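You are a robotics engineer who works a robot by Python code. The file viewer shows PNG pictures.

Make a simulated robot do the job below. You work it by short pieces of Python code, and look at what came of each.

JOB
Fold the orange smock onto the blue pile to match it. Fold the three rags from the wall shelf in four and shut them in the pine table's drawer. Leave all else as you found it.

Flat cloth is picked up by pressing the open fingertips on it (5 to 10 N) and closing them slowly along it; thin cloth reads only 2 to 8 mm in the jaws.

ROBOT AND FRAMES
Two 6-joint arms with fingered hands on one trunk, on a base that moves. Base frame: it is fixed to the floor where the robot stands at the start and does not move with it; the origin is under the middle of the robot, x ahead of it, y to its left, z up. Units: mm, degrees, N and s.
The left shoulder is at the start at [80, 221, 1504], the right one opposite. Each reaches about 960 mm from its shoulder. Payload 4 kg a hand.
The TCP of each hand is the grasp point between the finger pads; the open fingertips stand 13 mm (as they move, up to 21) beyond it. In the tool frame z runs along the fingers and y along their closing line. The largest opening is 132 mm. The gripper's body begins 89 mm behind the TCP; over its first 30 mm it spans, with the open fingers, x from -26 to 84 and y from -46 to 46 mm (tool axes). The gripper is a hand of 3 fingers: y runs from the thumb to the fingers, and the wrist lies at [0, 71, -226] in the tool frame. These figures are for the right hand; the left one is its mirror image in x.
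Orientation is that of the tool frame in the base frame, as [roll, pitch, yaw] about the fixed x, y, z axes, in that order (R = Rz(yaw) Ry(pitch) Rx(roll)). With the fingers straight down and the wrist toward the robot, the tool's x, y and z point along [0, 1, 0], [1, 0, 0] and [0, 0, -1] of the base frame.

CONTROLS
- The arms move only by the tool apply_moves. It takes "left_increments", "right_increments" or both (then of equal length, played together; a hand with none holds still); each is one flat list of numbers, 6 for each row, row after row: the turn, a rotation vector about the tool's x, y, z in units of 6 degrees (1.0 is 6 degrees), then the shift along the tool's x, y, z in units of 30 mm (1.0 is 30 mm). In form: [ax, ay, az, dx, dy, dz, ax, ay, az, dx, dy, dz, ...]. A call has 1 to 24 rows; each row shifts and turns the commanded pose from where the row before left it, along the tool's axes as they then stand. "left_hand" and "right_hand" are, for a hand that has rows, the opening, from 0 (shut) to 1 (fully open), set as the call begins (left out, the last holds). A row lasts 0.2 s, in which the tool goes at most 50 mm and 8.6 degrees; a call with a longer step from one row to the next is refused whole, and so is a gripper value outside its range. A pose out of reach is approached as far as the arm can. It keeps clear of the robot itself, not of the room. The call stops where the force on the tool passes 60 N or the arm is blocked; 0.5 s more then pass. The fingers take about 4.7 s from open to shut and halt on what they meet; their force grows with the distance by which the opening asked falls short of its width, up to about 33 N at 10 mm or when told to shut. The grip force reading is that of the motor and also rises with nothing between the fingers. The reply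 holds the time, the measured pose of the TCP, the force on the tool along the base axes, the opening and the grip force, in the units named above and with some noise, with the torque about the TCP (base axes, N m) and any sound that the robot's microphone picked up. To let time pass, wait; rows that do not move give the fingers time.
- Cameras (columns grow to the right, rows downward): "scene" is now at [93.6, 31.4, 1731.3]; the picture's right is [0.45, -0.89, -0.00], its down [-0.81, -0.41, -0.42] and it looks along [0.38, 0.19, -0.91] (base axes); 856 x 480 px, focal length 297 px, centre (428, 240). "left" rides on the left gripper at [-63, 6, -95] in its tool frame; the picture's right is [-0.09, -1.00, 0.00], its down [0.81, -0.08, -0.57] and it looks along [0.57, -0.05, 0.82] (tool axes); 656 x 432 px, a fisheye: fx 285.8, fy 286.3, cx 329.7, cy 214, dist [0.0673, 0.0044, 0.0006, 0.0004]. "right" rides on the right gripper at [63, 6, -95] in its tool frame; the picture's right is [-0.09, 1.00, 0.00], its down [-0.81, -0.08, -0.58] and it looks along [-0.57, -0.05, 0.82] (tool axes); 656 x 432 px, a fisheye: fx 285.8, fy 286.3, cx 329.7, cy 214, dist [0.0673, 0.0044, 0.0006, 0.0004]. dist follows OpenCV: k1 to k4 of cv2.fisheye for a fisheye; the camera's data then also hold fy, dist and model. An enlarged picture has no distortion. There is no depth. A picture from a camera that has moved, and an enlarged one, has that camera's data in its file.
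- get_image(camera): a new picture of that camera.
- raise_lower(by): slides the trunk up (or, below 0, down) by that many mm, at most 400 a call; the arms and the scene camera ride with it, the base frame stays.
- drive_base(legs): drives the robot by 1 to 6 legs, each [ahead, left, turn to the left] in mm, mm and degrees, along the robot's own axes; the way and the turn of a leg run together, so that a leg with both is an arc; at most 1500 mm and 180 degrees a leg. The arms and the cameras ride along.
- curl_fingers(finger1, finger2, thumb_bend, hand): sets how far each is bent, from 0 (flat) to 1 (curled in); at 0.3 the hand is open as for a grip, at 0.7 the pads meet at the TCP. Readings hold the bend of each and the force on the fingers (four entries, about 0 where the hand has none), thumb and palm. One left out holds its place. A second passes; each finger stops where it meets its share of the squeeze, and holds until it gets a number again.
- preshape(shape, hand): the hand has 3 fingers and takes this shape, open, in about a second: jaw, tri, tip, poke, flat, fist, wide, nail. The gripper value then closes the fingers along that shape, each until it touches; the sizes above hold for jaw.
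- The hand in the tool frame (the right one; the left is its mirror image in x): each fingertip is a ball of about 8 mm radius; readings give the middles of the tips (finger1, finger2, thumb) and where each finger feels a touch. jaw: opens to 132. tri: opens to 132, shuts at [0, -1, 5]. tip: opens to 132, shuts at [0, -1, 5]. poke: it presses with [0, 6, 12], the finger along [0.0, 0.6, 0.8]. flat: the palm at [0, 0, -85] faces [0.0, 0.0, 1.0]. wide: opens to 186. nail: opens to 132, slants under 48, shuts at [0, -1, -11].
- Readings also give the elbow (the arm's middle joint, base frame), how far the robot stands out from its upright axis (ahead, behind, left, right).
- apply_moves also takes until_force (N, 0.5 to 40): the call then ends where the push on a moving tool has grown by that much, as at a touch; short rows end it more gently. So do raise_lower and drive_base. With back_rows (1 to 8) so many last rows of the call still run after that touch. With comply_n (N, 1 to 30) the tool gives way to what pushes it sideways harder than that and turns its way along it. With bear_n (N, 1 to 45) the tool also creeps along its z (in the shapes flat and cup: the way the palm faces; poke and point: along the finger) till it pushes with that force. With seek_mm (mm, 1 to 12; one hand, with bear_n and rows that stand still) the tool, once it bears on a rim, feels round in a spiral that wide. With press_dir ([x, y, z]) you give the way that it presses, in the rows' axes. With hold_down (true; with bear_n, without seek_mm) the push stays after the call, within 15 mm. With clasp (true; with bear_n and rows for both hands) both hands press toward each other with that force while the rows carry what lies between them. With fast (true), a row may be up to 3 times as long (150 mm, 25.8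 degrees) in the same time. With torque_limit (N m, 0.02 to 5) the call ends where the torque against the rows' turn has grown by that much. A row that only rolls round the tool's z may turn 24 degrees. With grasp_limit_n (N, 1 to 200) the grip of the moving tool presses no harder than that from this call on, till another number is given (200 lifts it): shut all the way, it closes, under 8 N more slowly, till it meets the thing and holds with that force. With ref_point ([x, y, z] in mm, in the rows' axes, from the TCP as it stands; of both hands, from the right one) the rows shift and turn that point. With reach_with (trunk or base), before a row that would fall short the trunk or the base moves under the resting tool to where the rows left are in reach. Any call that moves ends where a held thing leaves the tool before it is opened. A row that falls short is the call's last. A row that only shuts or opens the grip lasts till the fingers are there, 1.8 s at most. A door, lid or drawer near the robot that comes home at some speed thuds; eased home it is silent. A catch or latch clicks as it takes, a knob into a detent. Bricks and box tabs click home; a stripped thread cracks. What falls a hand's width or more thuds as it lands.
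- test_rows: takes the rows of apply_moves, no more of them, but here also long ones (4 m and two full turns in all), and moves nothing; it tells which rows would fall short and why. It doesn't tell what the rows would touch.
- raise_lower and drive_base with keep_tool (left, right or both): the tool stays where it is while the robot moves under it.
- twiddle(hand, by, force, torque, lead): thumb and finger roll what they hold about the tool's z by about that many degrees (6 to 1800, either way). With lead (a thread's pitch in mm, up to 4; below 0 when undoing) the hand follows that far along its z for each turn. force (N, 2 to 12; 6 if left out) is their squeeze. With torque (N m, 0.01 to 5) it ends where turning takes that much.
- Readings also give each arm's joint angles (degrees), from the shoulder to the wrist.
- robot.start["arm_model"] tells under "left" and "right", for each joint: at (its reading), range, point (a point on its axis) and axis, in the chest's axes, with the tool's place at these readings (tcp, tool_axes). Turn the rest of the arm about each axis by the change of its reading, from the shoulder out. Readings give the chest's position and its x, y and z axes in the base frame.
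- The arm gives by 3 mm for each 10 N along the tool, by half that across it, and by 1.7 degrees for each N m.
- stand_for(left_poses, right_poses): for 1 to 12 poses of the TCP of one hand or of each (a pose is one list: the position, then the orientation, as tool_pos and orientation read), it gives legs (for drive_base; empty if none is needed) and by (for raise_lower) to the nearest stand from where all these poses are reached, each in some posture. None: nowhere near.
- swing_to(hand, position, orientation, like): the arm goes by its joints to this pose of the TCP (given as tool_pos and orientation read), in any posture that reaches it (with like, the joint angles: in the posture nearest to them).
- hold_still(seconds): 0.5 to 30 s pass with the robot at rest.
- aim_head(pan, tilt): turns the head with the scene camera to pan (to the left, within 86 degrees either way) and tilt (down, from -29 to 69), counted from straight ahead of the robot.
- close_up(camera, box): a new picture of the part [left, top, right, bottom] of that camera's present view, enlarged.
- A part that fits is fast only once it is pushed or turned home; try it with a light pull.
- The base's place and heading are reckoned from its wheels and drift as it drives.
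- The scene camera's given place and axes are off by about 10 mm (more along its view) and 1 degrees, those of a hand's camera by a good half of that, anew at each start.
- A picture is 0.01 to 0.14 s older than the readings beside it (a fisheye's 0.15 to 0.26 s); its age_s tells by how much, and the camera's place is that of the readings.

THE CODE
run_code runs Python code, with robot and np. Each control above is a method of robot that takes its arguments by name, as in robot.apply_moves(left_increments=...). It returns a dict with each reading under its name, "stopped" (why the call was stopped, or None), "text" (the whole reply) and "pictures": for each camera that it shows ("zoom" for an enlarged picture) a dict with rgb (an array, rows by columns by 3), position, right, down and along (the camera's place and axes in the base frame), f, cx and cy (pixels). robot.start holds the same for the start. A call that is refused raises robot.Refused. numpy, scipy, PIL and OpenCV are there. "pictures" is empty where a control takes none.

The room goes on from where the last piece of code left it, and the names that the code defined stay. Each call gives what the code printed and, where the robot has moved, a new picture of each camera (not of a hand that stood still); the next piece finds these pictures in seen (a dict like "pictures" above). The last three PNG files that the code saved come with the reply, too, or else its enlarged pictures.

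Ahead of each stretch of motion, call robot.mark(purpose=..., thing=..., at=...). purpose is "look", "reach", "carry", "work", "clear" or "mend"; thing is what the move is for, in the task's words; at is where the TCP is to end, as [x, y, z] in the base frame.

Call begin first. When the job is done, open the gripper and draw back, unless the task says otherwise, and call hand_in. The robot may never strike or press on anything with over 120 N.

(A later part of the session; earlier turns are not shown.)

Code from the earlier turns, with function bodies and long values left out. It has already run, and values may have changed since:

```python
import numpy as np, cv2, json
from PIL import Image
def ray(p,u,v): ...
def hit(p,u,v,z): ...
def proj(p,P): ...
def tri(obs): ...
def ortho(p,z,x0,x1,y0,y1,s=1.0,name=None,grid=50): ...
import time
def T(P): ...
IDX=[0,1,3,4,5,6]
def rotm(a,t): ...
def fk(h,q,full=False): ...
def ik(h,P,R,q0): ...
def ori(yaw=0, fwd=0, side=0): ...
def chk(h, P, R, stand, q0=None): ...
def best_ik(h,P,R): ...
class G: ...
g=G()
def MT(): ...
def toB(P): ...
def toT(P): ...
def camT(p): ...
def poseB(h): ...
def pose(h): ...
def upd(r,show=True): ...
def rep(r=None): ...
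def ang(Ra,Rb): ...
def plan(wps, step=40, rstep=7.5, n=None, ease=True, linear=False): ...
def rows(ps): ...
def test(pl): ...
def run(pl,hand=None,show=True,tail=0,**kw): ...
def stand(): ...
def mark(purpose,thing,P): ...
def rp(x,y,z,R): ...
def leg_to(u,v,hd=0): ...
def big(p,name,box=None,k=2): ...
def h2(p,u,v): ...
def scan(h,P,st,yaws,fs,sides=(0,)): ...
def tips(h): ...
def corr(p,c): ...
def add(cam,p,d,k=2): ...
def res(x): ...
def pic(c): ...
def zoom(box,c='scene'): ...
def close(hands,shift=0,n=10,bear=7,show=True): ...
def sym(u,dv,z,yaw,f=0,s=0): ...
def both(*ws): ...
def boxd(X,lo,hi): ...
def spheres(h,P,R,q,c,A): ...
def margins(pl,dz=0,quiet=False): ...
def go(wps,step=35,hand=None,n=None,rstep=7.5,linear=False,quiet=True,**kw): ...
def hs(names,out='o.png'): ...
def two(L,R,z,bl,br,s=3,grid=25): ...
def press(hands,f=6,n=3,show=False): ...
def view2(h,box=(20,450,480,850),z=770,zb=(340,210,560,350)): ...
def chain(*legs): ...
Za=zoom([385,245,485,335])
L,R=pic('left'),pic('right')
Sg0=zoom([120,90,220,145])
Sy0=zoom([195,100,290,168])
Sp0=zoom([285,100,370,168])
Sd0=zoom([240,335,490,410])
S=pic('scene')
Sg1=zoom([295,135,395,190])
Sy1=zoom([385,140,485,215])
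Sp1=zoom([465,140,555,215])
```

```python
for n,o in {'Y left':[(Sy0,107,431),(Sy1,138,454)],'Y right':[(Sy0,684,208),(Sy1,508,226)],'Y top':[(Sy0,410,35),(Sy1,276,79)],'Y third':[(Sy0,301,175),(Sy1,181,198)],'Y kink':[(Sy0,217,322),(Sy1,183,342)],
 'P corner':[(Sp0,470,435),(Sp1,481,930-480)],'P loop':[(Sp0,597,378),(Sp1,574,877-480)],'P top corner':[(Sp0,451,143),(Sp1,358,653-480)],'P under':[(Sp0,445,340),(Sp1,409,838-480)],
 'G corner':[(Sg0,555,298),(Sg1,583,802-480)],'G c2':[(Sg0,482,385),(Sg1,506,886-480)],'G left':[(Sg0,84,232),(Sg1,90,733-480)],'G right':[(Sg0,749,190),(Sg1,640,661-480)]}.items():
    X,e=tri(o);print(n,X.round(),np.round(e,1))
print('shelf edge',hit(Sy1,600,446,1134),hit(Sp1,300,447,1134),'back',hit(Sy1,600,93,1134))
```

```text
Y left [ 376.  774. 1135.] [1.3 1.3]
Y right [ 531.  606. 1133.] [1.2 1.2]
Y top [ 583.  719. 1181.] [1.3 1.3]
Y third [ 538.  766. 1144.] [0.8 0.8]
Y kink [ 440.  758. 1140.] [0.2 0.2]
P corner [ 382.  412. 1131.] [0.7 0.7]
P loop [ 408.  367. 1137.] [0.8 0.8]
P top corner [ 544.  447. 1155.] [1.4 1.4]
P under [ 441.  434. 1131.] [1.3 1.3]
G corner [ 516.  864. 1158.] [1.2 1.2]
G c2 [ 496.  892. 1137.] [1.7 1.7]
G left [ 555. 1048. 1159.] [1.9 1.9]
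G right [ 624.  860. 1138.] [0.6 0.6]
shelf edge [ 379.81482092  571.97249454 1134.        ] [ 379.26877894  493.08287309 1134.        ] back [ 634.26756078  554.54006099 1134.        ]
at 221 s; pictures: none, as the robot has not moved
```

```python
def oriy(yaw,t=0,tx=0):
    # vertical hand at yaw, then tipped by t about its closing line (fingertips forward), then by tx about its own x (fingers lower if tx>0)
    R=ori(yaw);y=R[:,1];s=np.sign(np.cross(y,R[:,2])[0]) or 1
    R=rotm(y,np.radians(t)*s)@R
    x=R[:,0];s2=-np.sign(np.cross(x,R[:,1])[2]) or 1
    return rotm(x,np.radians(tx)*s2)@R
for h,P,yw in (('right',(520,613,1148),-75),('right',(520,613,1148),-90),('left',(396,762,1148),105),('left',(505,870,1160),120),('right',(395,412,1148),-140)):
    print(h,yw,[(t,)+chk(h,P,oriy(yw,t),(-248,664,1509),[0,40,60,40,-90,abs(yw)])[1:] for t in (0,8,15,22)])
print(oriy(-90,15).round(2),oriy(90,15,10).round(2))
wp={'left':[((228,770,1130),ori(100,14,-12)),((290,775,1215),ori(105,14,-8))],'right':[((228,550,1130),ori(-92,14,12)),((330,590,1225),ori(-88,20,8))]}
print(margins(plan(wp)))
```

```text
right -75 [(0, 8, 19), (8, 0, 19), (15, 0, 20), (22, 0, 22)]
right -90 [(0, 0, 26), (8, 0, 25), (15, 0, 27), (22, 0, 30)]
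left 105 [(0, 0, 12), (8, 0, 16), (15, 0, 19), (22, 0, 24)]
left 120 [(0, 0, 24), (8, 0, 26), (15, 0, 29), (22, 0, 33)]
right -140 [(0, 0, 19), (8, 0, 22), (15, 0, 25), (22, 0, 29)]
[[ 0.97  0.    0.26]
 [ 0.   -1.    0.  ]
 [ 0.26  0.   -0.97]] [[-0.97  0.04  0.25]
 [ 0.    0.98 -0.17]
 [-0.26 -0.17 -0.95]]
left margins [20, 19, 18, 18, 16, 14, 13, 13, 13] end q [-2, 28, 109, 46, -101, 127] shelf 52 table 301 dq 6
right margins [17, 15, 14, 13, 11, 10, 10, 11, 12] end q [-5, 33, 101, 47, -103, 111] shelf 55 table 301 dq 5
arm-arm 61
True
at 221 s; pictures: none, as the robot has not moved
```

```python
mark('reach','yellow rag on the wall shelf',[394,764,1185])
go(wp,hand=0.24,show=False)
upd(robot.drive_base(legs=[leg_to(-250,664,0)]),False);print(stand())
go({'left':[((394,764,1185),oriy(105,4))],'right':[((519,611,1190),oriy(-78,10))]},quiet=False,step=28)
L,R=pic('left'),pic('right');two(L,R,1136,(340,480,690,830),(450,590,550,690),s=4.5);print(tips('left').round(),tips('right').round())
```

```text
[-247.64754111  665.06972179 1508.9       ]
left margins [13, 12, 11, 10, 10, 9, 9] end q [-6, 35, 94, 37, -105, 128] shelf 69 table 375 dq 2
right margins [12, 11, 11, 12, 13, 14, 15] end q [-8, 57, 52, 41, -99, 93] shelf 74 table 398 dq 9
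arm-arm 56
t 227.9 stopped: None | base [206.7, 576.2, 9.5] chest z 1508.8 {}
  left [ 395.6  763.8 1184.1] z [ 0.07  0.01 -1.  ] y [-0.26  0.97 -0.01] F [0.3 0.5 0.2] w 30.2 gf 0.0 ff [0.0, 0.0, 0.0, 0.0, 0.1, 0.1] q [-6, 34, 0, 95, 37, -106, 128]
  right [ 520.9  611.3 1188.8] z [ 0.17  0.04 -0.99] y [ 0.21 -0.98 -0.  ] F [ 0.2 -0.9 -0.7] w 31.2 gf 0.0 ff [0.1, 0.0, 0.0, 0.0, 0.1, 0.0] q [-8, 56, 0, 53, 41, -100, 93]
[[ 401.  790. 1180.]
 [ 378.  785. 1177.]
 [ 402.  740. 1180.]] [[ 539.  590. 1186.]
 [ 514.  586. 1181.]
 [ 516.  636. 1185.]]
at 228 s; pictures: scene, right, left, o.png
```

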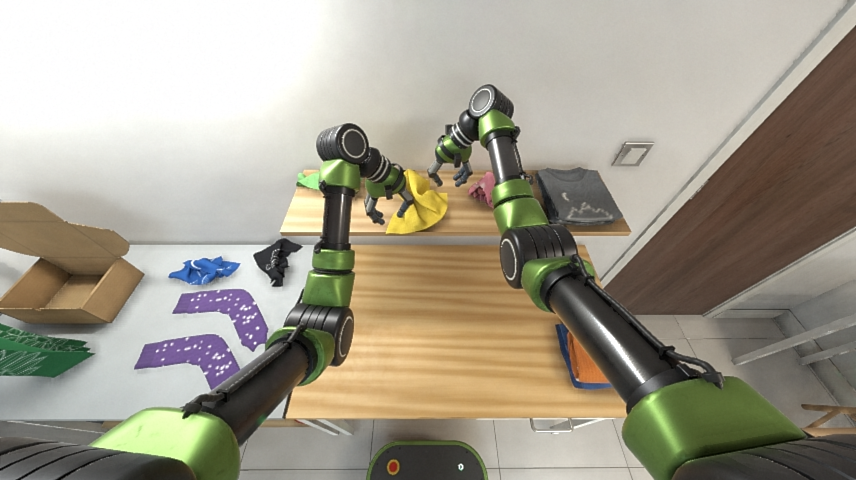

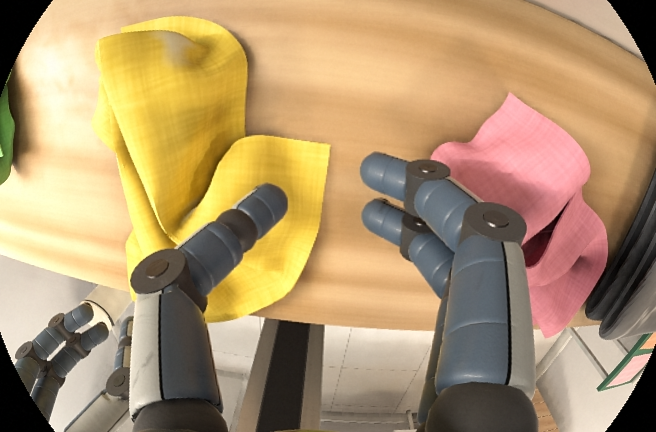

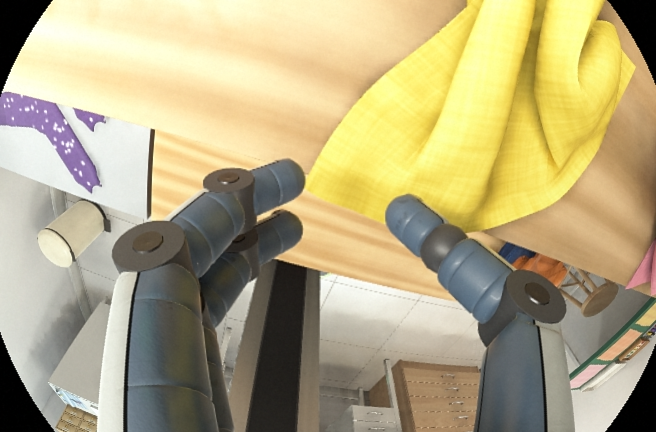

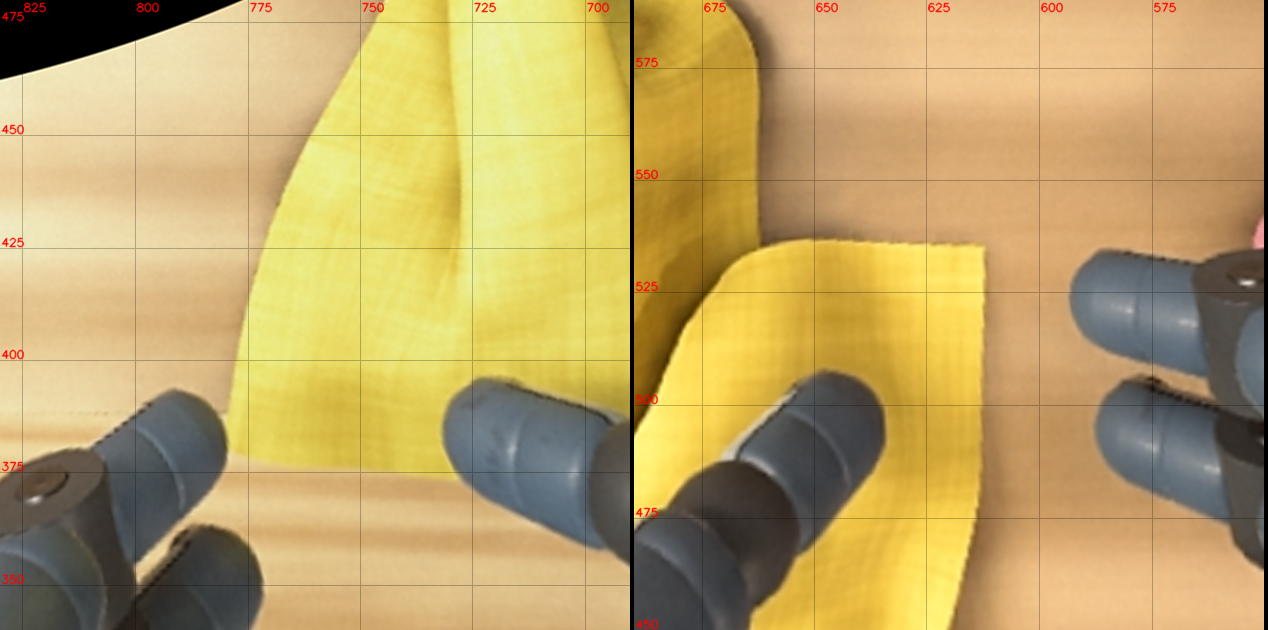

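```python
mark('reach','yellow rag (two corners)',[404,757,1148])
go({'left':[((404,757,1153),oriy(100,2))],'right':[((517,631,1154),oriy(-82,7))]},step=12,show=False)
press(['left','right'],f=6,show=True)
close(['left','right'],shift=0,n=9);
```

```text
t 232.5 stopped: None | base [206.7, 576.2, 9.5] chest z 1508.9 {}
  left [ 403.8  757.6 1145. ] z [ 0.03  0.01 -1.  ] y [-0.18  0.98  0.  ] F [0.  0.9 7.4] w 31.7 gf 0.1 ff [0.1, 3.4, 0.0, 0.1, 0.1, 0.0] q [-6, 35, 0, 87, 39, -104, 122]
  right [ 517.7  630.3 1145.1] z [ 0.12  0.02 -0.99] y [ 0.14 -0.99 -0.  ] F [-1.  -0.8  5.4] w 32.1 gf 0.0 ff [0.1, 3.9, 0.0, 0.1, 0.1, 0.0] q [-9, 56, 0, 46, 40, -93, 94]
t 236.3 stopped: None | base [206.7, 576.2, 9.5] chest z 1508.9 {}
  left [ 404.3  756.8 1144.9] z [ 0.03  0.01 -1.  ] y [-0.18  0.98  0.  ] F [0.2 0.7 7.4] w 0.0 gf 32.9 ff [0.1, 0.0, 0.0, 0.0, 0.0, 0.0] q [-6, 35, 0, 87, 38, -103, 121]
  right [ 518.4  630.3 1142.8] z [ 0.13  0.02 -0.99] y [ 0.14 -0.99  0.  ] F [ 0.1 -1.7  6.8] w 0.0 gf 32.9 ff [0.1, 6.7, 0.0, 0.0, 0.0, 0.0] q [-10, 56, 0, 46, 40, -93, 94]
at 236 s; pictures: scene, right, left
```

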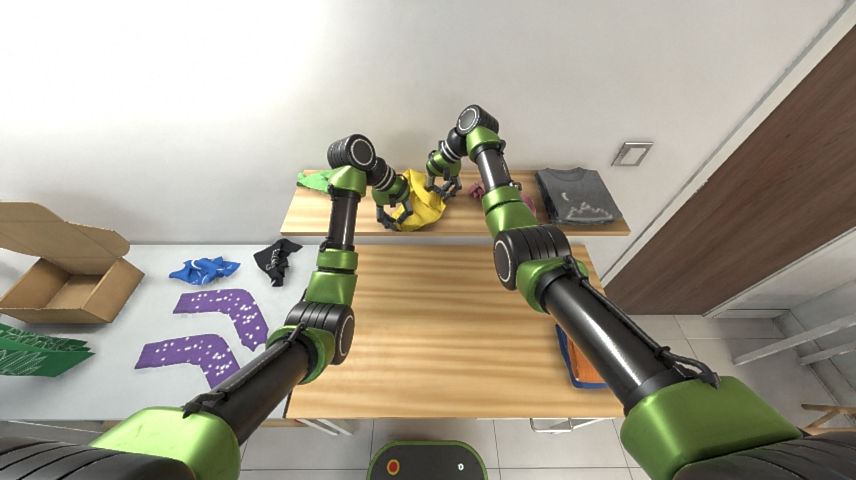

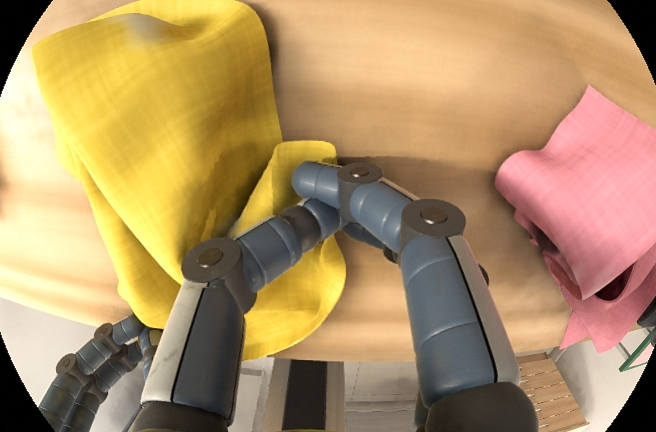

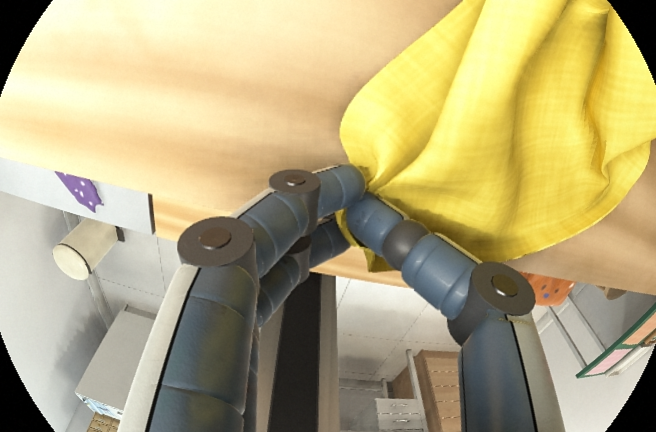

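```python
print(g.st['right_fingertips'])
mark('carry','yellow rag',[380,760,1200])
go({'left':[((392,760,1190),oriy(100,6))],'right':[((490,615,1192),oriy(-88,10))]},step=14)
zoom([230,110,430,290],'right');
```

```text
[[12.1, -4.3, 1.8], [-12.5, 14.1, 3.1], [0.4, 4.9, -0.4]]
t 238.3 stopped: None | base [206.7, 576.2, 9.5] chest z 1508.8 {}
  left [ 392.4  760.6 1186.3] z [ 0.1   0.02 -1.  ] y [-0.18  0.98 -0.  ] F [0.3 0.2 0. ] w 0.0 gf 32.6 ff [0.0, 0.0, 0.0, 0.0, 0.1, 0.0] q [-7, 34, 0, 96, 38, -107, 124]
  right [ 489.7  615.1 1187.7] z [ 0.17  0.01 -0.99] y [ 0.03 -1.   -0.  ] F [-0.3 -0.9 -1.3] w 0.0 gf 14.6 ff [0.0, 0.1, 0.1, 0.1, 0.0, 0.0] q [-9, 48, 0, 69, 39, -99, 106]
at 238 s; pictures: scene, right, left, 261_zoom.png
```

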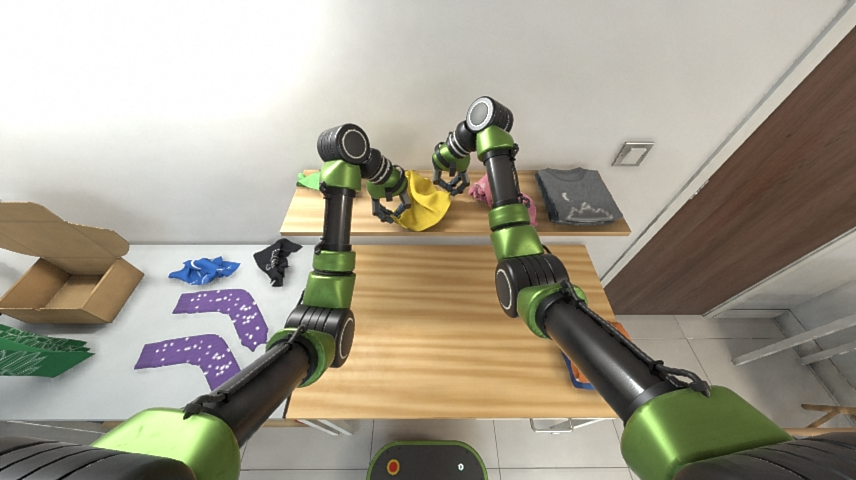

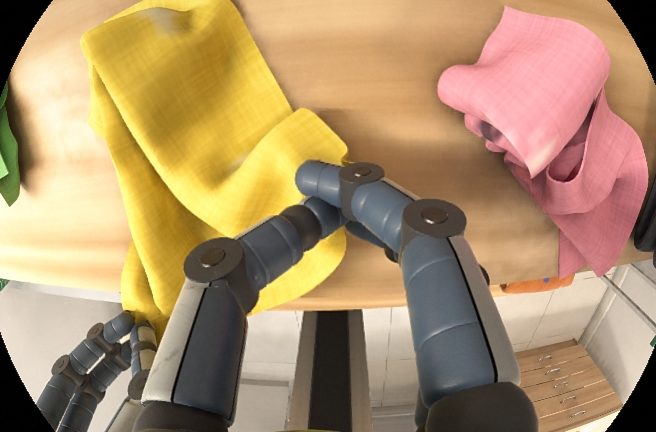

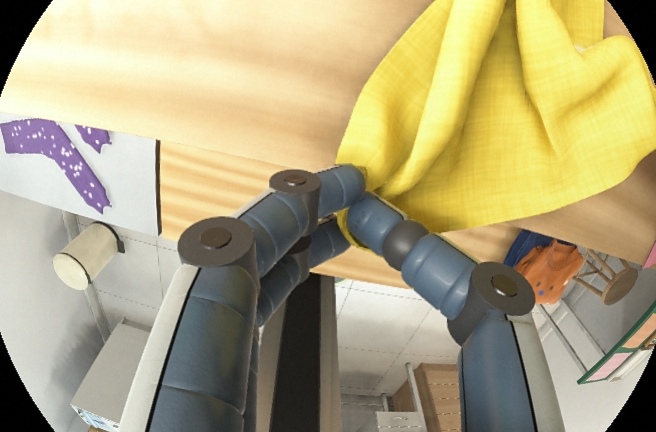

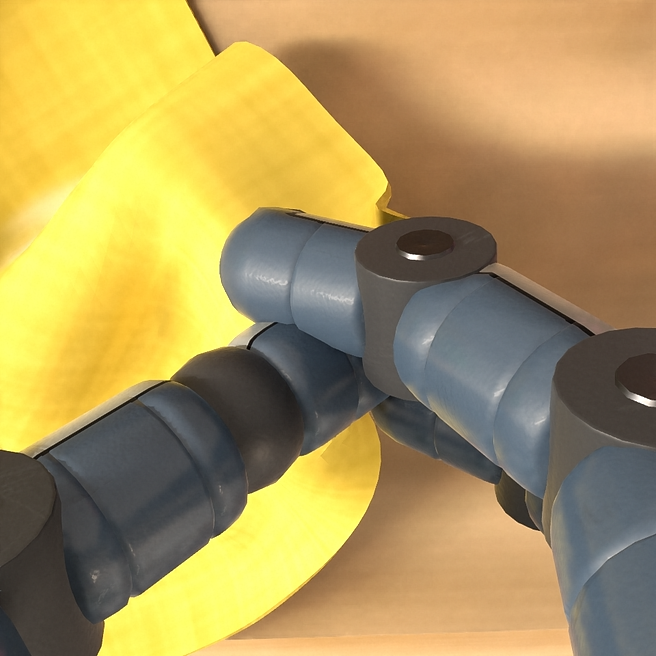

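```python
VC=680
mark('carry','yellow rag',[235,772,1110])
go(both(sym(330,88,1200,103,10,-8),sym(240,91,1190,105,14,-18),sym(228,92,1110,105,12,-18)),step=24,quiet=False)
zoom([350,200,520,380]);
```

```text
left margins [8, 8, 8, 8, 8, 9, 9, 9, 11, 12, 14, 14, 15, 17, 19, 20] end q [3, -1, 126, 56, -93, 121] shelf 72 table 328 dq 5
right margins [15, 14, 12, 12, 11, 11, 11, 11, 13, 14, 16, 14, 15, 17, 19, 20] end q [-2, -2, 126, 53, -89, 124] shelf 73 table 328 dq 7
arm-arm 37
t 242.3 stopped: None | base [206.7, 576.2, 9.5] chest z 1508.8 {}
  left [ 228.5  772.7 1109.4] z [ 0.21 -0.3  -0.93] y [-0.25  0.9  -0.35] F [-0.8  0.8  0.1] w 0.0 gf 33.2 ff [0.0, 0.0, 0.0, 0.1, 0.0, 0.1] q [3, -1, 0, 126, 56, -93, 121]
  right [ 227.8  588.5 1110. ] z [ 0.21  0.3  -0.93] y [-0.25 -0.9  -0.35] F [ 0.3 -0.5 -0.6] w 0.0 gf 12.8 ff [0.0, 0.0, 0.0, 0.1, 0.0, 0.0] q [-2, -2, 0, 126, 53, -89, 124]
at 242 s; pictures: scene, right, left, 264_zoom.png
```

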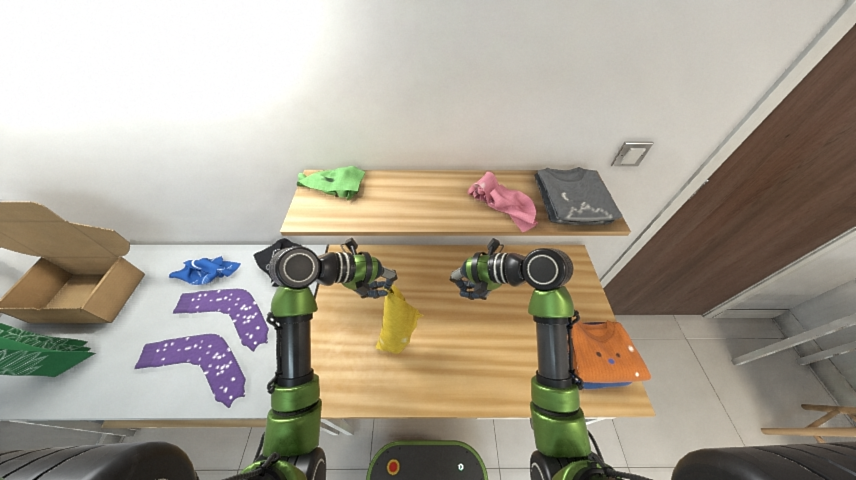

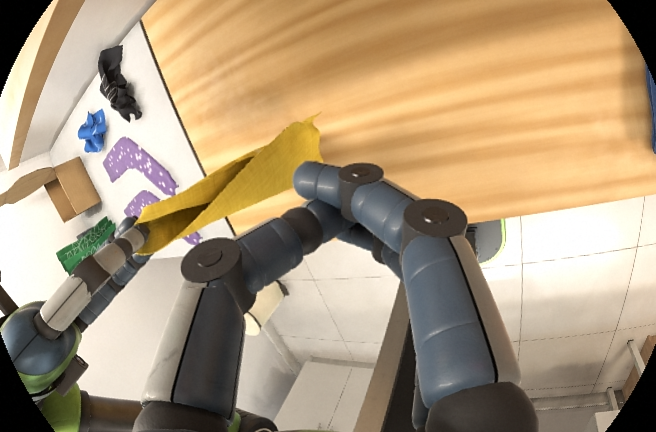

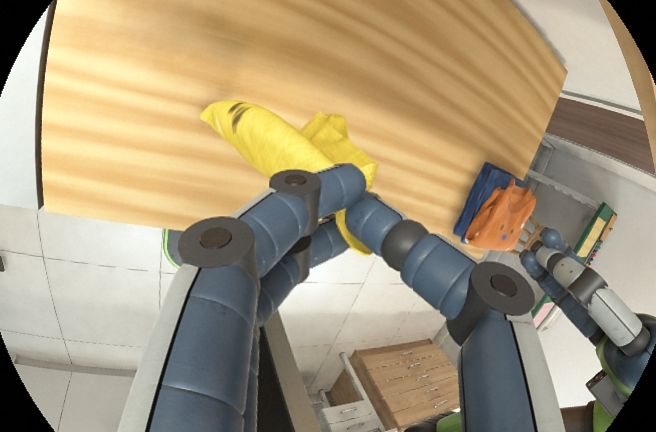

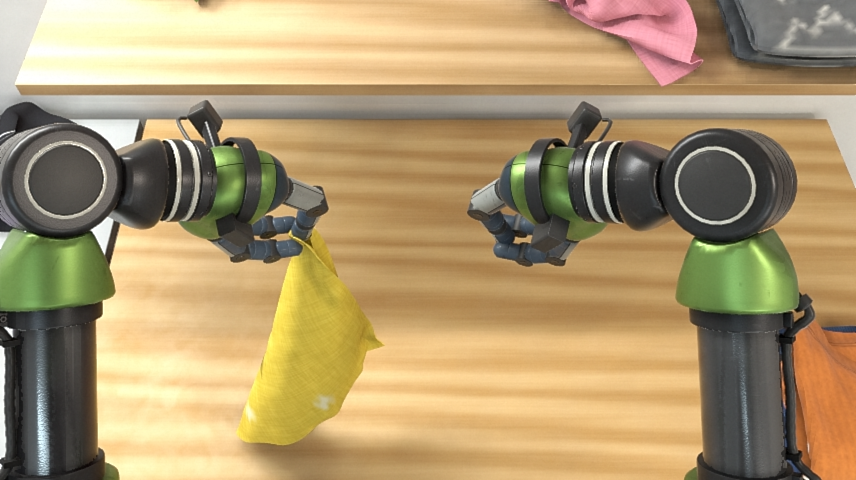

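```python
time.sleep(2)
Za=zoom([360,270,440,370]);Zc=zoom([120,90,340,270],'right');Zb=zoom([180,80,400,280],'left')
for n,p in zip('abc',(Za,Zb,Zc)):Image.fromarray(p['rgb']).save(n+'.png')
```

```text
at 246 s; pictures: a.png, b.png, c.png
```

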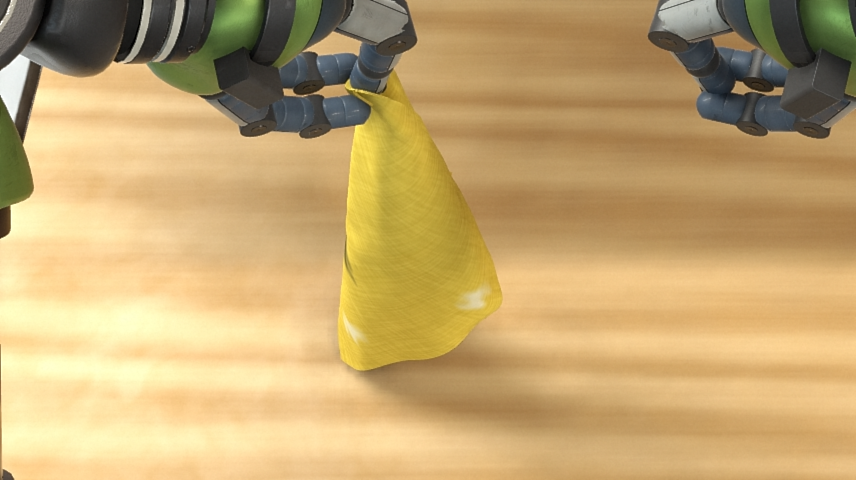

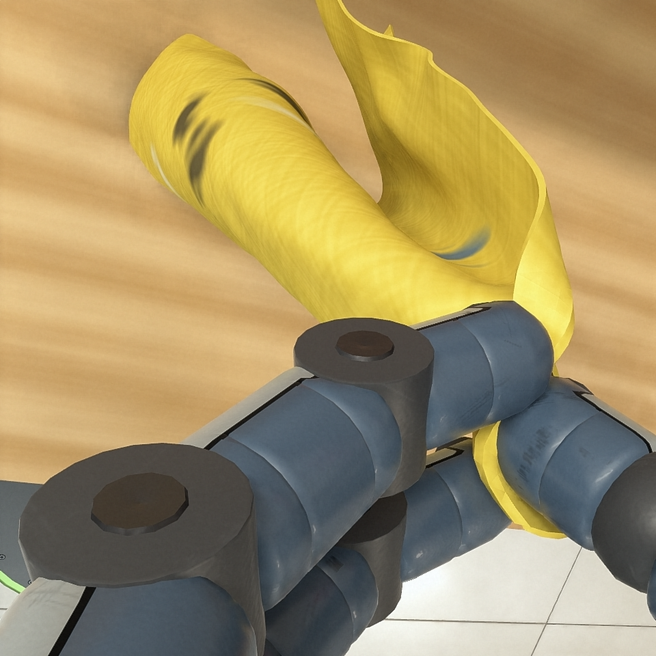

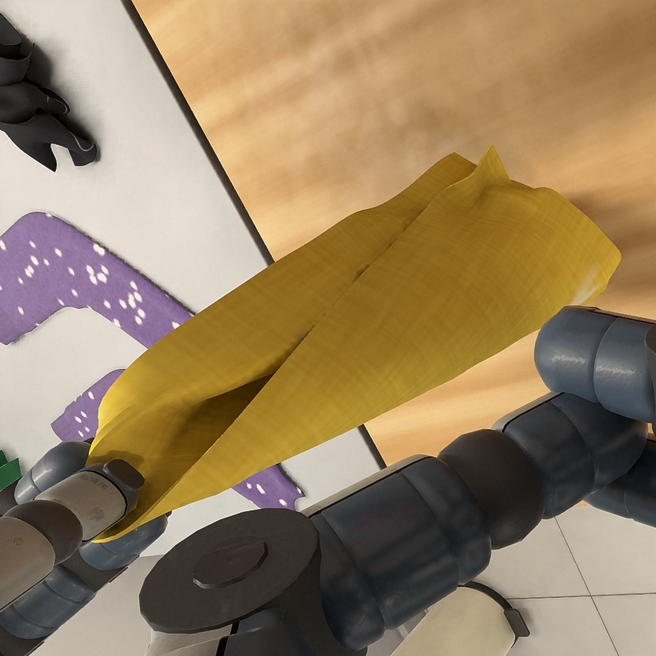

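```python
Zb2=zoom([200,30,400,200],'left');Image.fromarray(Zb2['rgb']).save('b.png')
print(tri([(Zc,492,147),(Zb,389,25)]),tri([(Zc,492,147),(Za,451,173)]),tri([(Zc,620,260),(Za,497,305)]),tri([(Zc,600,285),(Za,475,298)]))
print(Zc['position'],Zb['position'])
```

```text
(array([291.94494716, 740.37772039, 875.13908088]), [1.9481283246276213, 1.9481283246276013]) (array([289.84538146, 737.3006198 , 880.16189522]), [0.2666835290942782, 0.26668352909412213]) (array([212.95306533, 705.9912116 , 850.33429477]), [0.8995737855964087, 0.8995737855962814]) (array([207.92123745, 716.42977959, 869.1463846 ]), [4.226640120995755, 4.226640120995666])
[ 266.86035163  531.75762096 1207.26678512] [ 265.9914283   826.5212673  1194.55949689]
at 248 s; pictures: b.png
```

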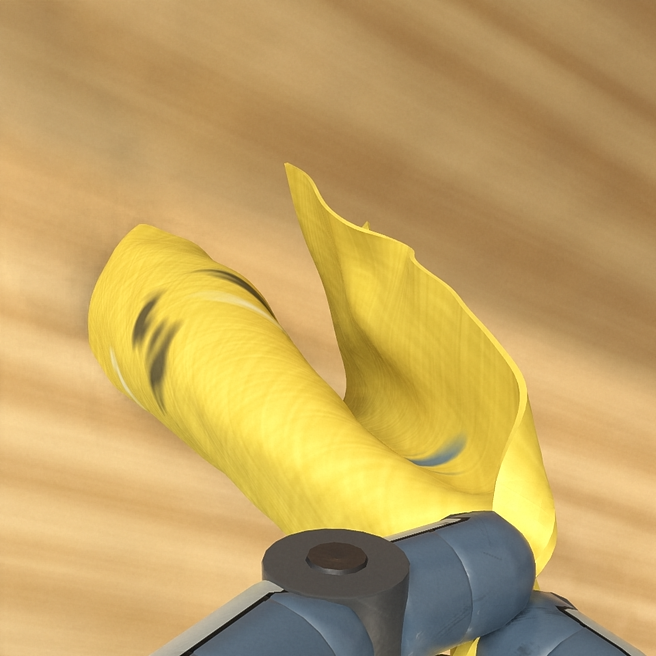

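```python
print('D',tri([(Zc,455,152),(Zb2,286,163)]),'B',tri([(Zc,492,147),(Zb2,367,222)]),'edge mid B',tri([(Zc,406,230),(Za,430,135)]))
c=stand();st=(c[0],c[1],c[2])
def scan2(h,P,yaws,fs,sides):
    q0=np.array(g.st[h+'_joint angles'])[IDX]
    print(h,P,'fwd',fs,'side',sides)
    for yaw in yaws:
        row=[]
        for side in sides:
            for f in fs:
                qq,e,m=chk(h,P,ori(yaw,f,side),st,[0,25,90,30,-80,abs(yaw)*(1 if yaw*(1 if h=='left' else -1)>=0 else -1)])
                row.append('%4d'%(m if e<2 else -99))
            row.append('|')
        print('    yaw',yaw,' '.join(row))
scan2('left',(250,780,1110),(75,55,35,15),(0,20,40,55),(0,-20,-40))
scan2('right',(260,700,880),(-120,-140,-160),(-30,-15,0,20),(30,50,65))
```

```text
D (array([299.0274122 , 769.6575942 , 865.83042313]), [3.3019567044953915, 3.301956704495458]) B (array([291.89525102, 739.11667704, 877.16117933]), [2.0391090910504825, 2.0391090910504595]) edge mid B (array([270.36546562, 742.00096334, 965.3325154 ]), [3.549546466530814, 3.549546466530718])
left (250, 780, 1110) fwd (0, 20, 40, 55) side (0, -20, -40)
    yaw 75   -8    4   15   14 |   -3   10   19   18 |    1   14   27   25 |
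    yaw 55  -19   -9    9   13 |  -14   -3   15   17 |  -10    2   19   24 |
    yaw 35  -30  -20   -2   14 |  -25  -14    4   15 |  -21   -8    9   22 |
    yaw 15  -40  -29  -11    9 |  -35  -23   -4   15 |  -30  -17    2   19 |
right (260, 700, 880) fwd (-30, -15, 0, 20) side (30, 50, 65)
    yaw -120   34   47   59   62 |  -99   38   50   50 |  -99  -99   31   33 |
    yaw -140   33   33   38   60 |   10   51   62   43 |  -99   17   45   26 |
    yaw -160    7    4    3  -16 |   30   28   34   40 |  -99   40   52   22 |
at 248 s; pictures: none, as the robot has not moved
```

```python
def aim(h,az,el,roll=0):
    # fingers point toward azimuth az (deg, 0=ahead, 90=left), el below the horizontal; closing line level, fingers on the hand's outer/near side
    z=np.array([np.cos(np.radians(az))*np.cos(np.radians(el)),np.sin(np.radians(az))*np.cos(np.radians(el)),-np.sin(np.radians(el))])
    a=np.radians(az+(90 if h=='right' else -90));y=np.array([np.cos(a),np.sin(a),0])
    return rotm(z,np.radians(roll))@np.array([np.cross(y,z),y,z]).T
print(aim('right',120,45).round(2))
wp={'left':[((240,782,1116),ori(68,35,-24)),((250,790,1120),ori(32,55,-30))],'right':[((235,580,1040),ori(-125,-2,28)),((262,615,965),aim('right',120,45))]}
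pl=plan(wp,step=20,rstep=4.5);print(margins(pl))
```

```text
[[ 0.35 -0.87 -0.35]
 [-0.61 -0.5   0.61]
 [-0.71  0.   -0.71]]
left margins [21, 20, 20, 20, 19, 19, 19, 19, 19, 18, 18, 18, 18, 17, 17, 17, 16, 16, 16, 16] end q [6, -14, 130, 50, -93, 36] shelf 101 table 337 dq 5
right margins [21, 22, 24, 25, 27, 28, 29, 30, 31, 32, 32, 31, 28, 25, 22, 20, 17, 14, 12, 11] end q [0, 11, 82, 55, -75, 160] shelf 32 table 200 dq 3
arm-arm 79
True
at 248 s; pictures: none, as the robot has not moved
```

```python
mark('mend','yellow rag (take a second corner)',[262,615,965])
run(pl,hand={'left':None,'right':0.3})
time.sleep(3.5)
Za=zoom([360,270,470,370]);Zc=zoom([200,60,460,290],'right');L=pic('left')
for n,p in zip('abc',(Za,L,Zc)):Image.fromarray(p['rgb']).save(n+'.png')
```

```text
t 253.8 stopped: None | base [206.7, 576.2, 9.5] chest z 1508.8 {}
  left [ 249.9  789.7 1120.5] z [ 0.82 -0.29 -0.5 ] y [0.49 0.81 0.33] F [-2.1 -0.6  0.5] w 0.0 gf 32.9 ff [0.1, 0.0, 0.0, 0.1, 0.0, 0.0] q [5, -14, 0, 131, 50, -93, 36]
  right [262.  615.3 964.7] z [-0.36  0.62 -0.7 ] y [-0.86 -0.5  -0.  ] F [-0.8 -0.9  0.3] w 39.3 gf 0.1 ff [0.1, 0.0, 0.0, 0.0, 0.1, 0.1] q [0, 10, 0, 82, 55, -75, 160]
at 256 s; pictures: scene, right, left, a.png, b.png, c.png
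```

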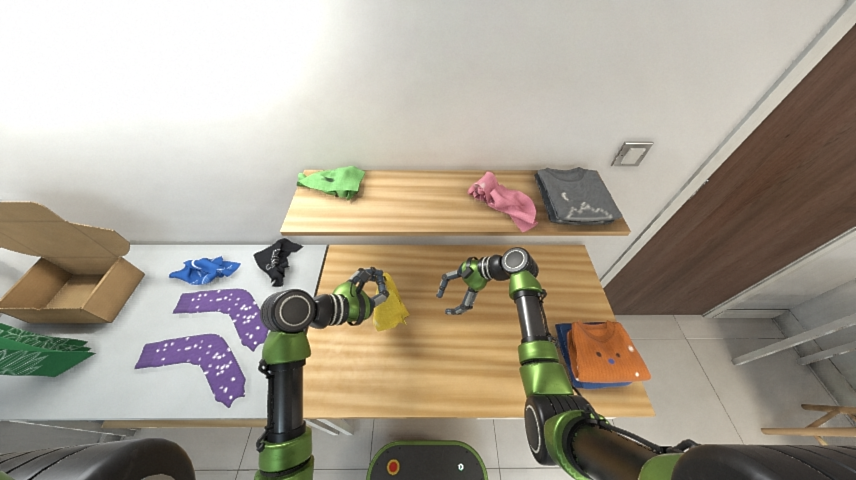

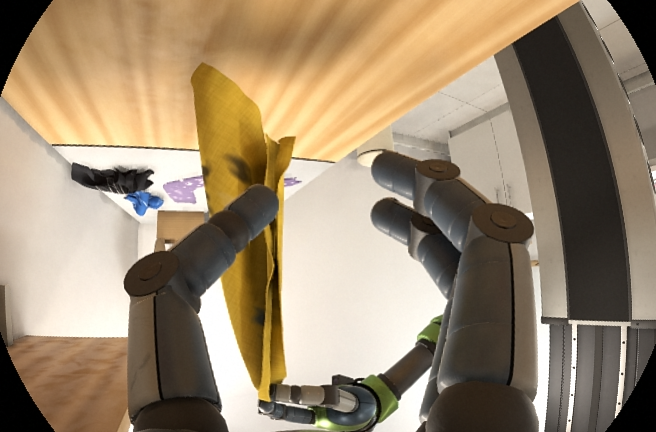

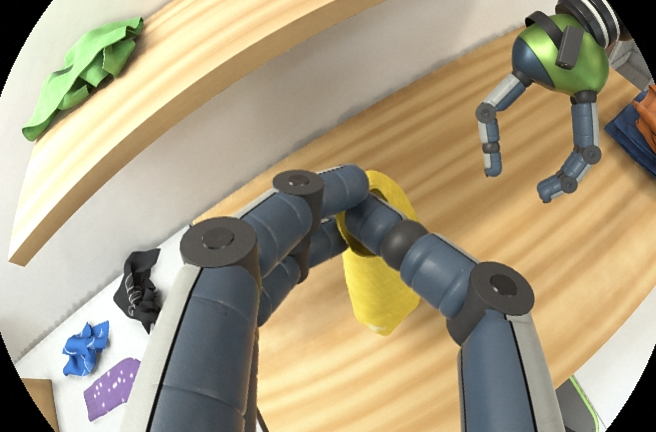

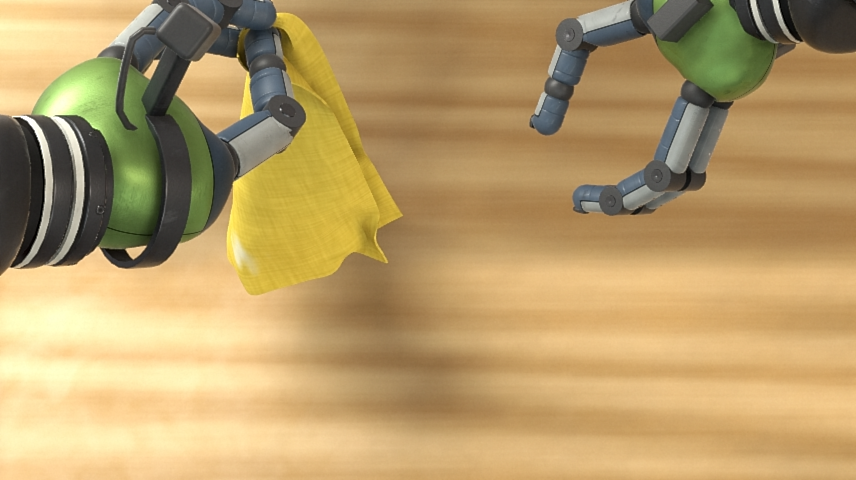

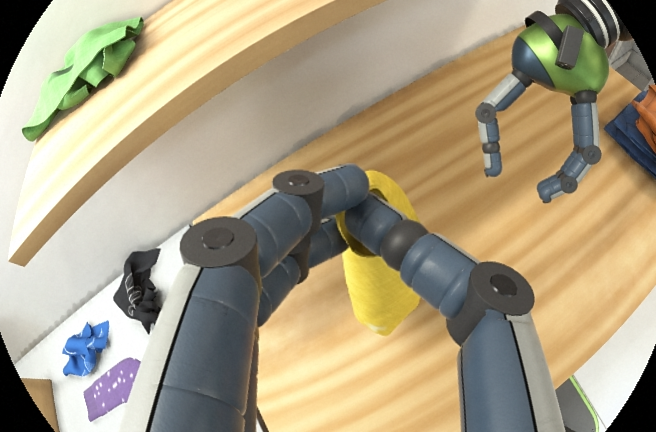

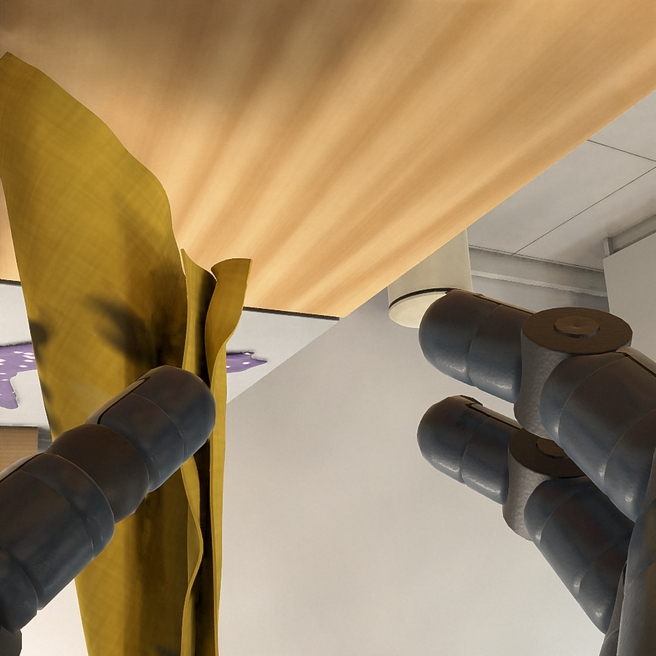

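```python
B_,e=tri([(Za,388,263),(Zc,250,259)]);D_,e2=tri([(Za,403,215),(Zc,183,250)]);print(B_.round(),e,D_.round(),e2)
def match_curve(pa,ca,pb,cb):
    # 3D points of a curve given as polylines in two views
    cb=np.array(cb,float);t=np.linspace(0,len(cb)-1,200);pts=np.stack([np.interp(t,range(len(cb)),cb[:,j]) for j in (0,1)],-1)
    for a in ca:
        r=[tri([(pa,*a),(pb,*b)]) for b in pts];i=int(np.argmin([x[1][0] for x in r]));print('  ',r[i][0].round(),round(r[i][1][0],1))
print('B side edge');match_curve(Za,[(377,240),(380,215),(362,170),(335,120)],Zc,[(250,259),(245,295),(238,322),(222,345),(224,400),(222,480),(218,650)])
print('D side edge');match_curve(Za,[(380,180),(360,140)],Zc,[(183,250),(187,290),(184,370),(184,480),(202,550),(183,620)])
print('B bottom edge');match_curve(Za,[(355,252),(338,272),(300,285)],Zc,[(250,259),(225,260),(211,269),(216,283),(205,320)])
```

```text
[230. 729. 878.] [0.4093284711990979, 0.4093284711990741] [260. 721. 883.] [0.03153503205958037, 0.03153503205977965]
B side edge
   [235. 735. 902.] 0.0
   [243. 732. 921.] 0.1
   [244. 739. 981.] 0.0
   [ 246.  750. 1029.] 3.3
D side edge
   [258. 732. 938.] 0.1
   [254. 739. 998.] 0.1
B bottom edge
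   [239. 751. 874.] 0.0
   [230. 762. 865.] 0.0
   [225. 786. 855.] 0.0
at 256 s; pictures: none, as the robot has not moved
```

```python
for az in (105,112,120):
    print(az,[(el,)+chk('right',(228,735,895),aim('right',az,el),st,np.array(g.st['right_joint angles'])[IDX])[1:] for el in (25,35,45)])
```

```text
105 [(25, 0, 18), (35, 0, 8), (45, 0, -3)]
112 [(25, 0, 22), (35, 0, 13), (45, 0, 5)]
120 [(25, 0, 26), (35, 0, 19), (45, 0, 12)]
at 256 s; pictures: none, as the robot has not moved
```

```python
Rg=aim('right',105,28);w=26
thumb=np.array([246,751,893.]);TCP=thumb+Rg[:,1]*(w/2+8)-Rg[:,2]*4.5;print(TCP)
go({'right':[(TCP+[1,-50,4],Rg)]},step=22,hand=w/132,quiet=False)
time.sleep(1)
Za=zoom([370,280,460,360]);Zc=zoom([240,110,420,280],'right')
Image.fromarray(Za['rgb']).save('a.png');Image.fromarray(Zc['rgb']).save('c.png');print(tips('right').round())
```

```text
[226.74391409 741.72692158 895.11262203]
right margins [11, 11, 11, 12, 13, 14, 15] end q [-6, 4, 69, 76, -53, 156] shelf 36 table 98 dq 4
arm-arm 173
t 257.5 stopped: None | base [206.7, 576.2, 9.5] chest z 1508.8 {}
  left [ 249.9  789.8 1120.5] z [ 0.82 -0.29 -0.5 ] y [0.49 0.81 0.33] F [-1.9 -0.7  0.4] w 0.0 gf 33.2 ff [0.1, 0.0, 0.1, 0.0, 0.0, 0.0] q [5, -14, 0, 131, 50, -93, 36]
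  right [228.5 692.1 898.9] z [-0.23  0.85 -0.47] y [-0.97 -0.26 -0.  ] F [-0.1 -0.6 -0.4] w 26.4 gf 0.1 ff [0.0, 0.0, 0.0, 0.0, 0.0, 0.1] q [-6, 4, 0, 70, 76, -53, 156]
[[209. 685. 887.]
 [206. 697. 907.]
 [249. 701. 897.]]
at 258 s; pictures: scene, right, a.png, c.png
```

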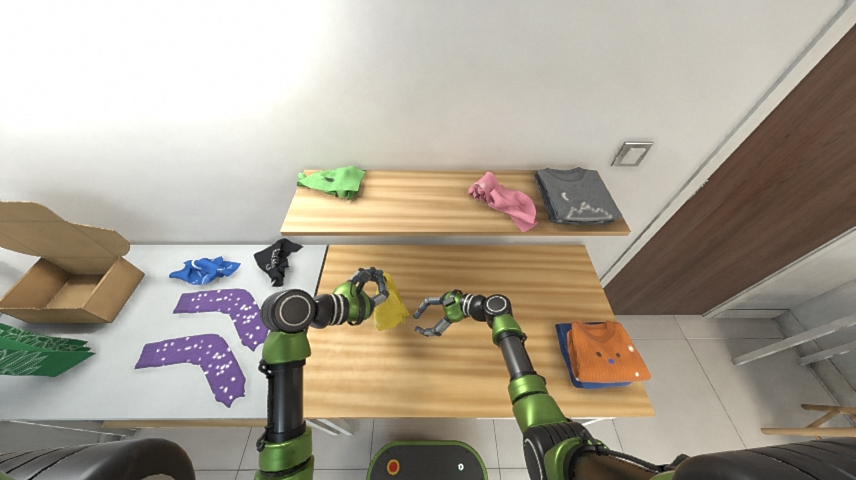

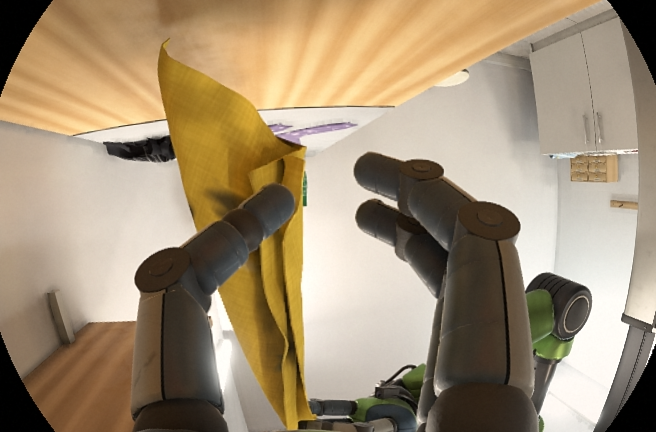

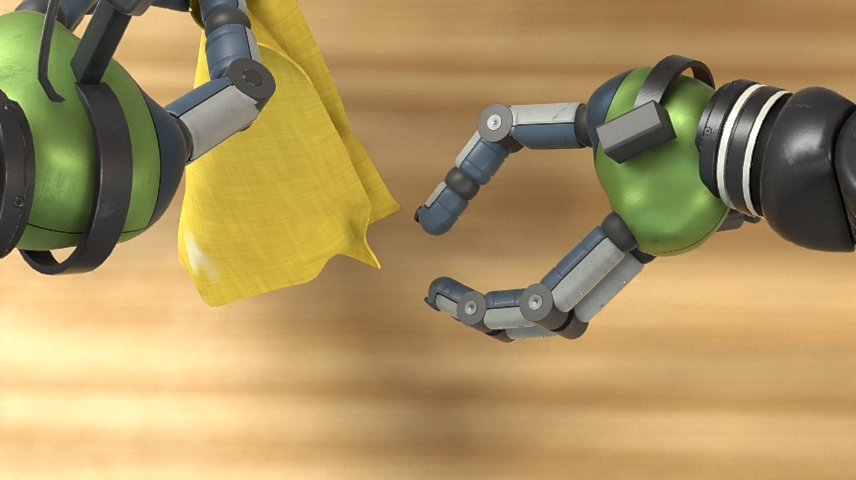

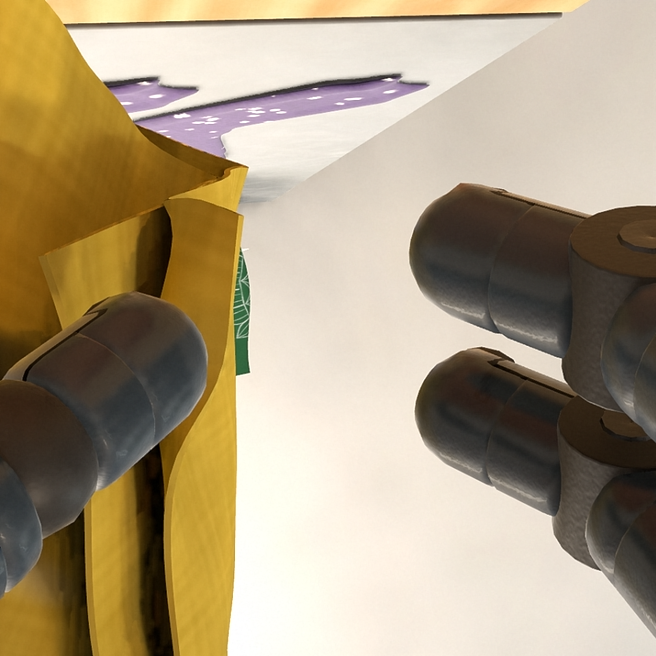

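```python
print(tri([(Za,381,268),(Zc,242,216)]),tri([(Za,400,207),(Zc,41,257)]),tri([(Za,348,254),(Zc,166,200)]))
mark('reach','yellow rag (second corner)',TCP)
go({'right':[(TCP+[-2,-22,-2],Rg),(TCP+[-1,0,-2],Rg)]},step=10)
Za=zoom([370,280,460,360]);Zc=zoom([240,110,420,280],'right')
Image.fromarray(Za['rgb']).save('a.png');Image.fromarray(Zc['rgb']).save('c.png');print(tips('right').round())
```

```text
(array([230.16161953, 727.82634699, 877.73172906]), [0.22495409742124906, 0.2249540974214121]) (array([260.32052126, 719.16151098, 882.18206849]), [0.5172016805094237, 0.5172016805093861]) (array([240.00446993, 745.26294514, 872.92403514]), [0.18349586033640308, 0.18349586033658502])
t 259.7 stopped: None | base [206.7, 576.2, 9.5] chest z 1508.8 {}
  left [ 249.9  789.9 1120.5] z [ 0.82 -0.29 -0.5 ] y [0.49 0.81 0.33] F [-1.9 -0.7  0.4] w 0.0 gf 33.3 ff [0.0, 0.0, 0.0, 0.0, 0.1, 0.0] q [5, -14, 0, 131, 50, -93, 36]
  right [226.2 741.7 893.2] z [-0.23  0.85 -0.47] y [-0.97 -0.26 -0.  ] F [-0.2 -1.2 -0.8] w 26.4 gf 0.1 ff [0.0, 0.1, 0.1, 0.1, 0.1, 0.0] q [-13, 5, 0, 67, 77, -46, 157]
[[206. 735. 881.]
 [204. 746. 901.]
 [246. 751. 891.]]
at 260 s; pictures: scene, right, a.png, c.png
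```

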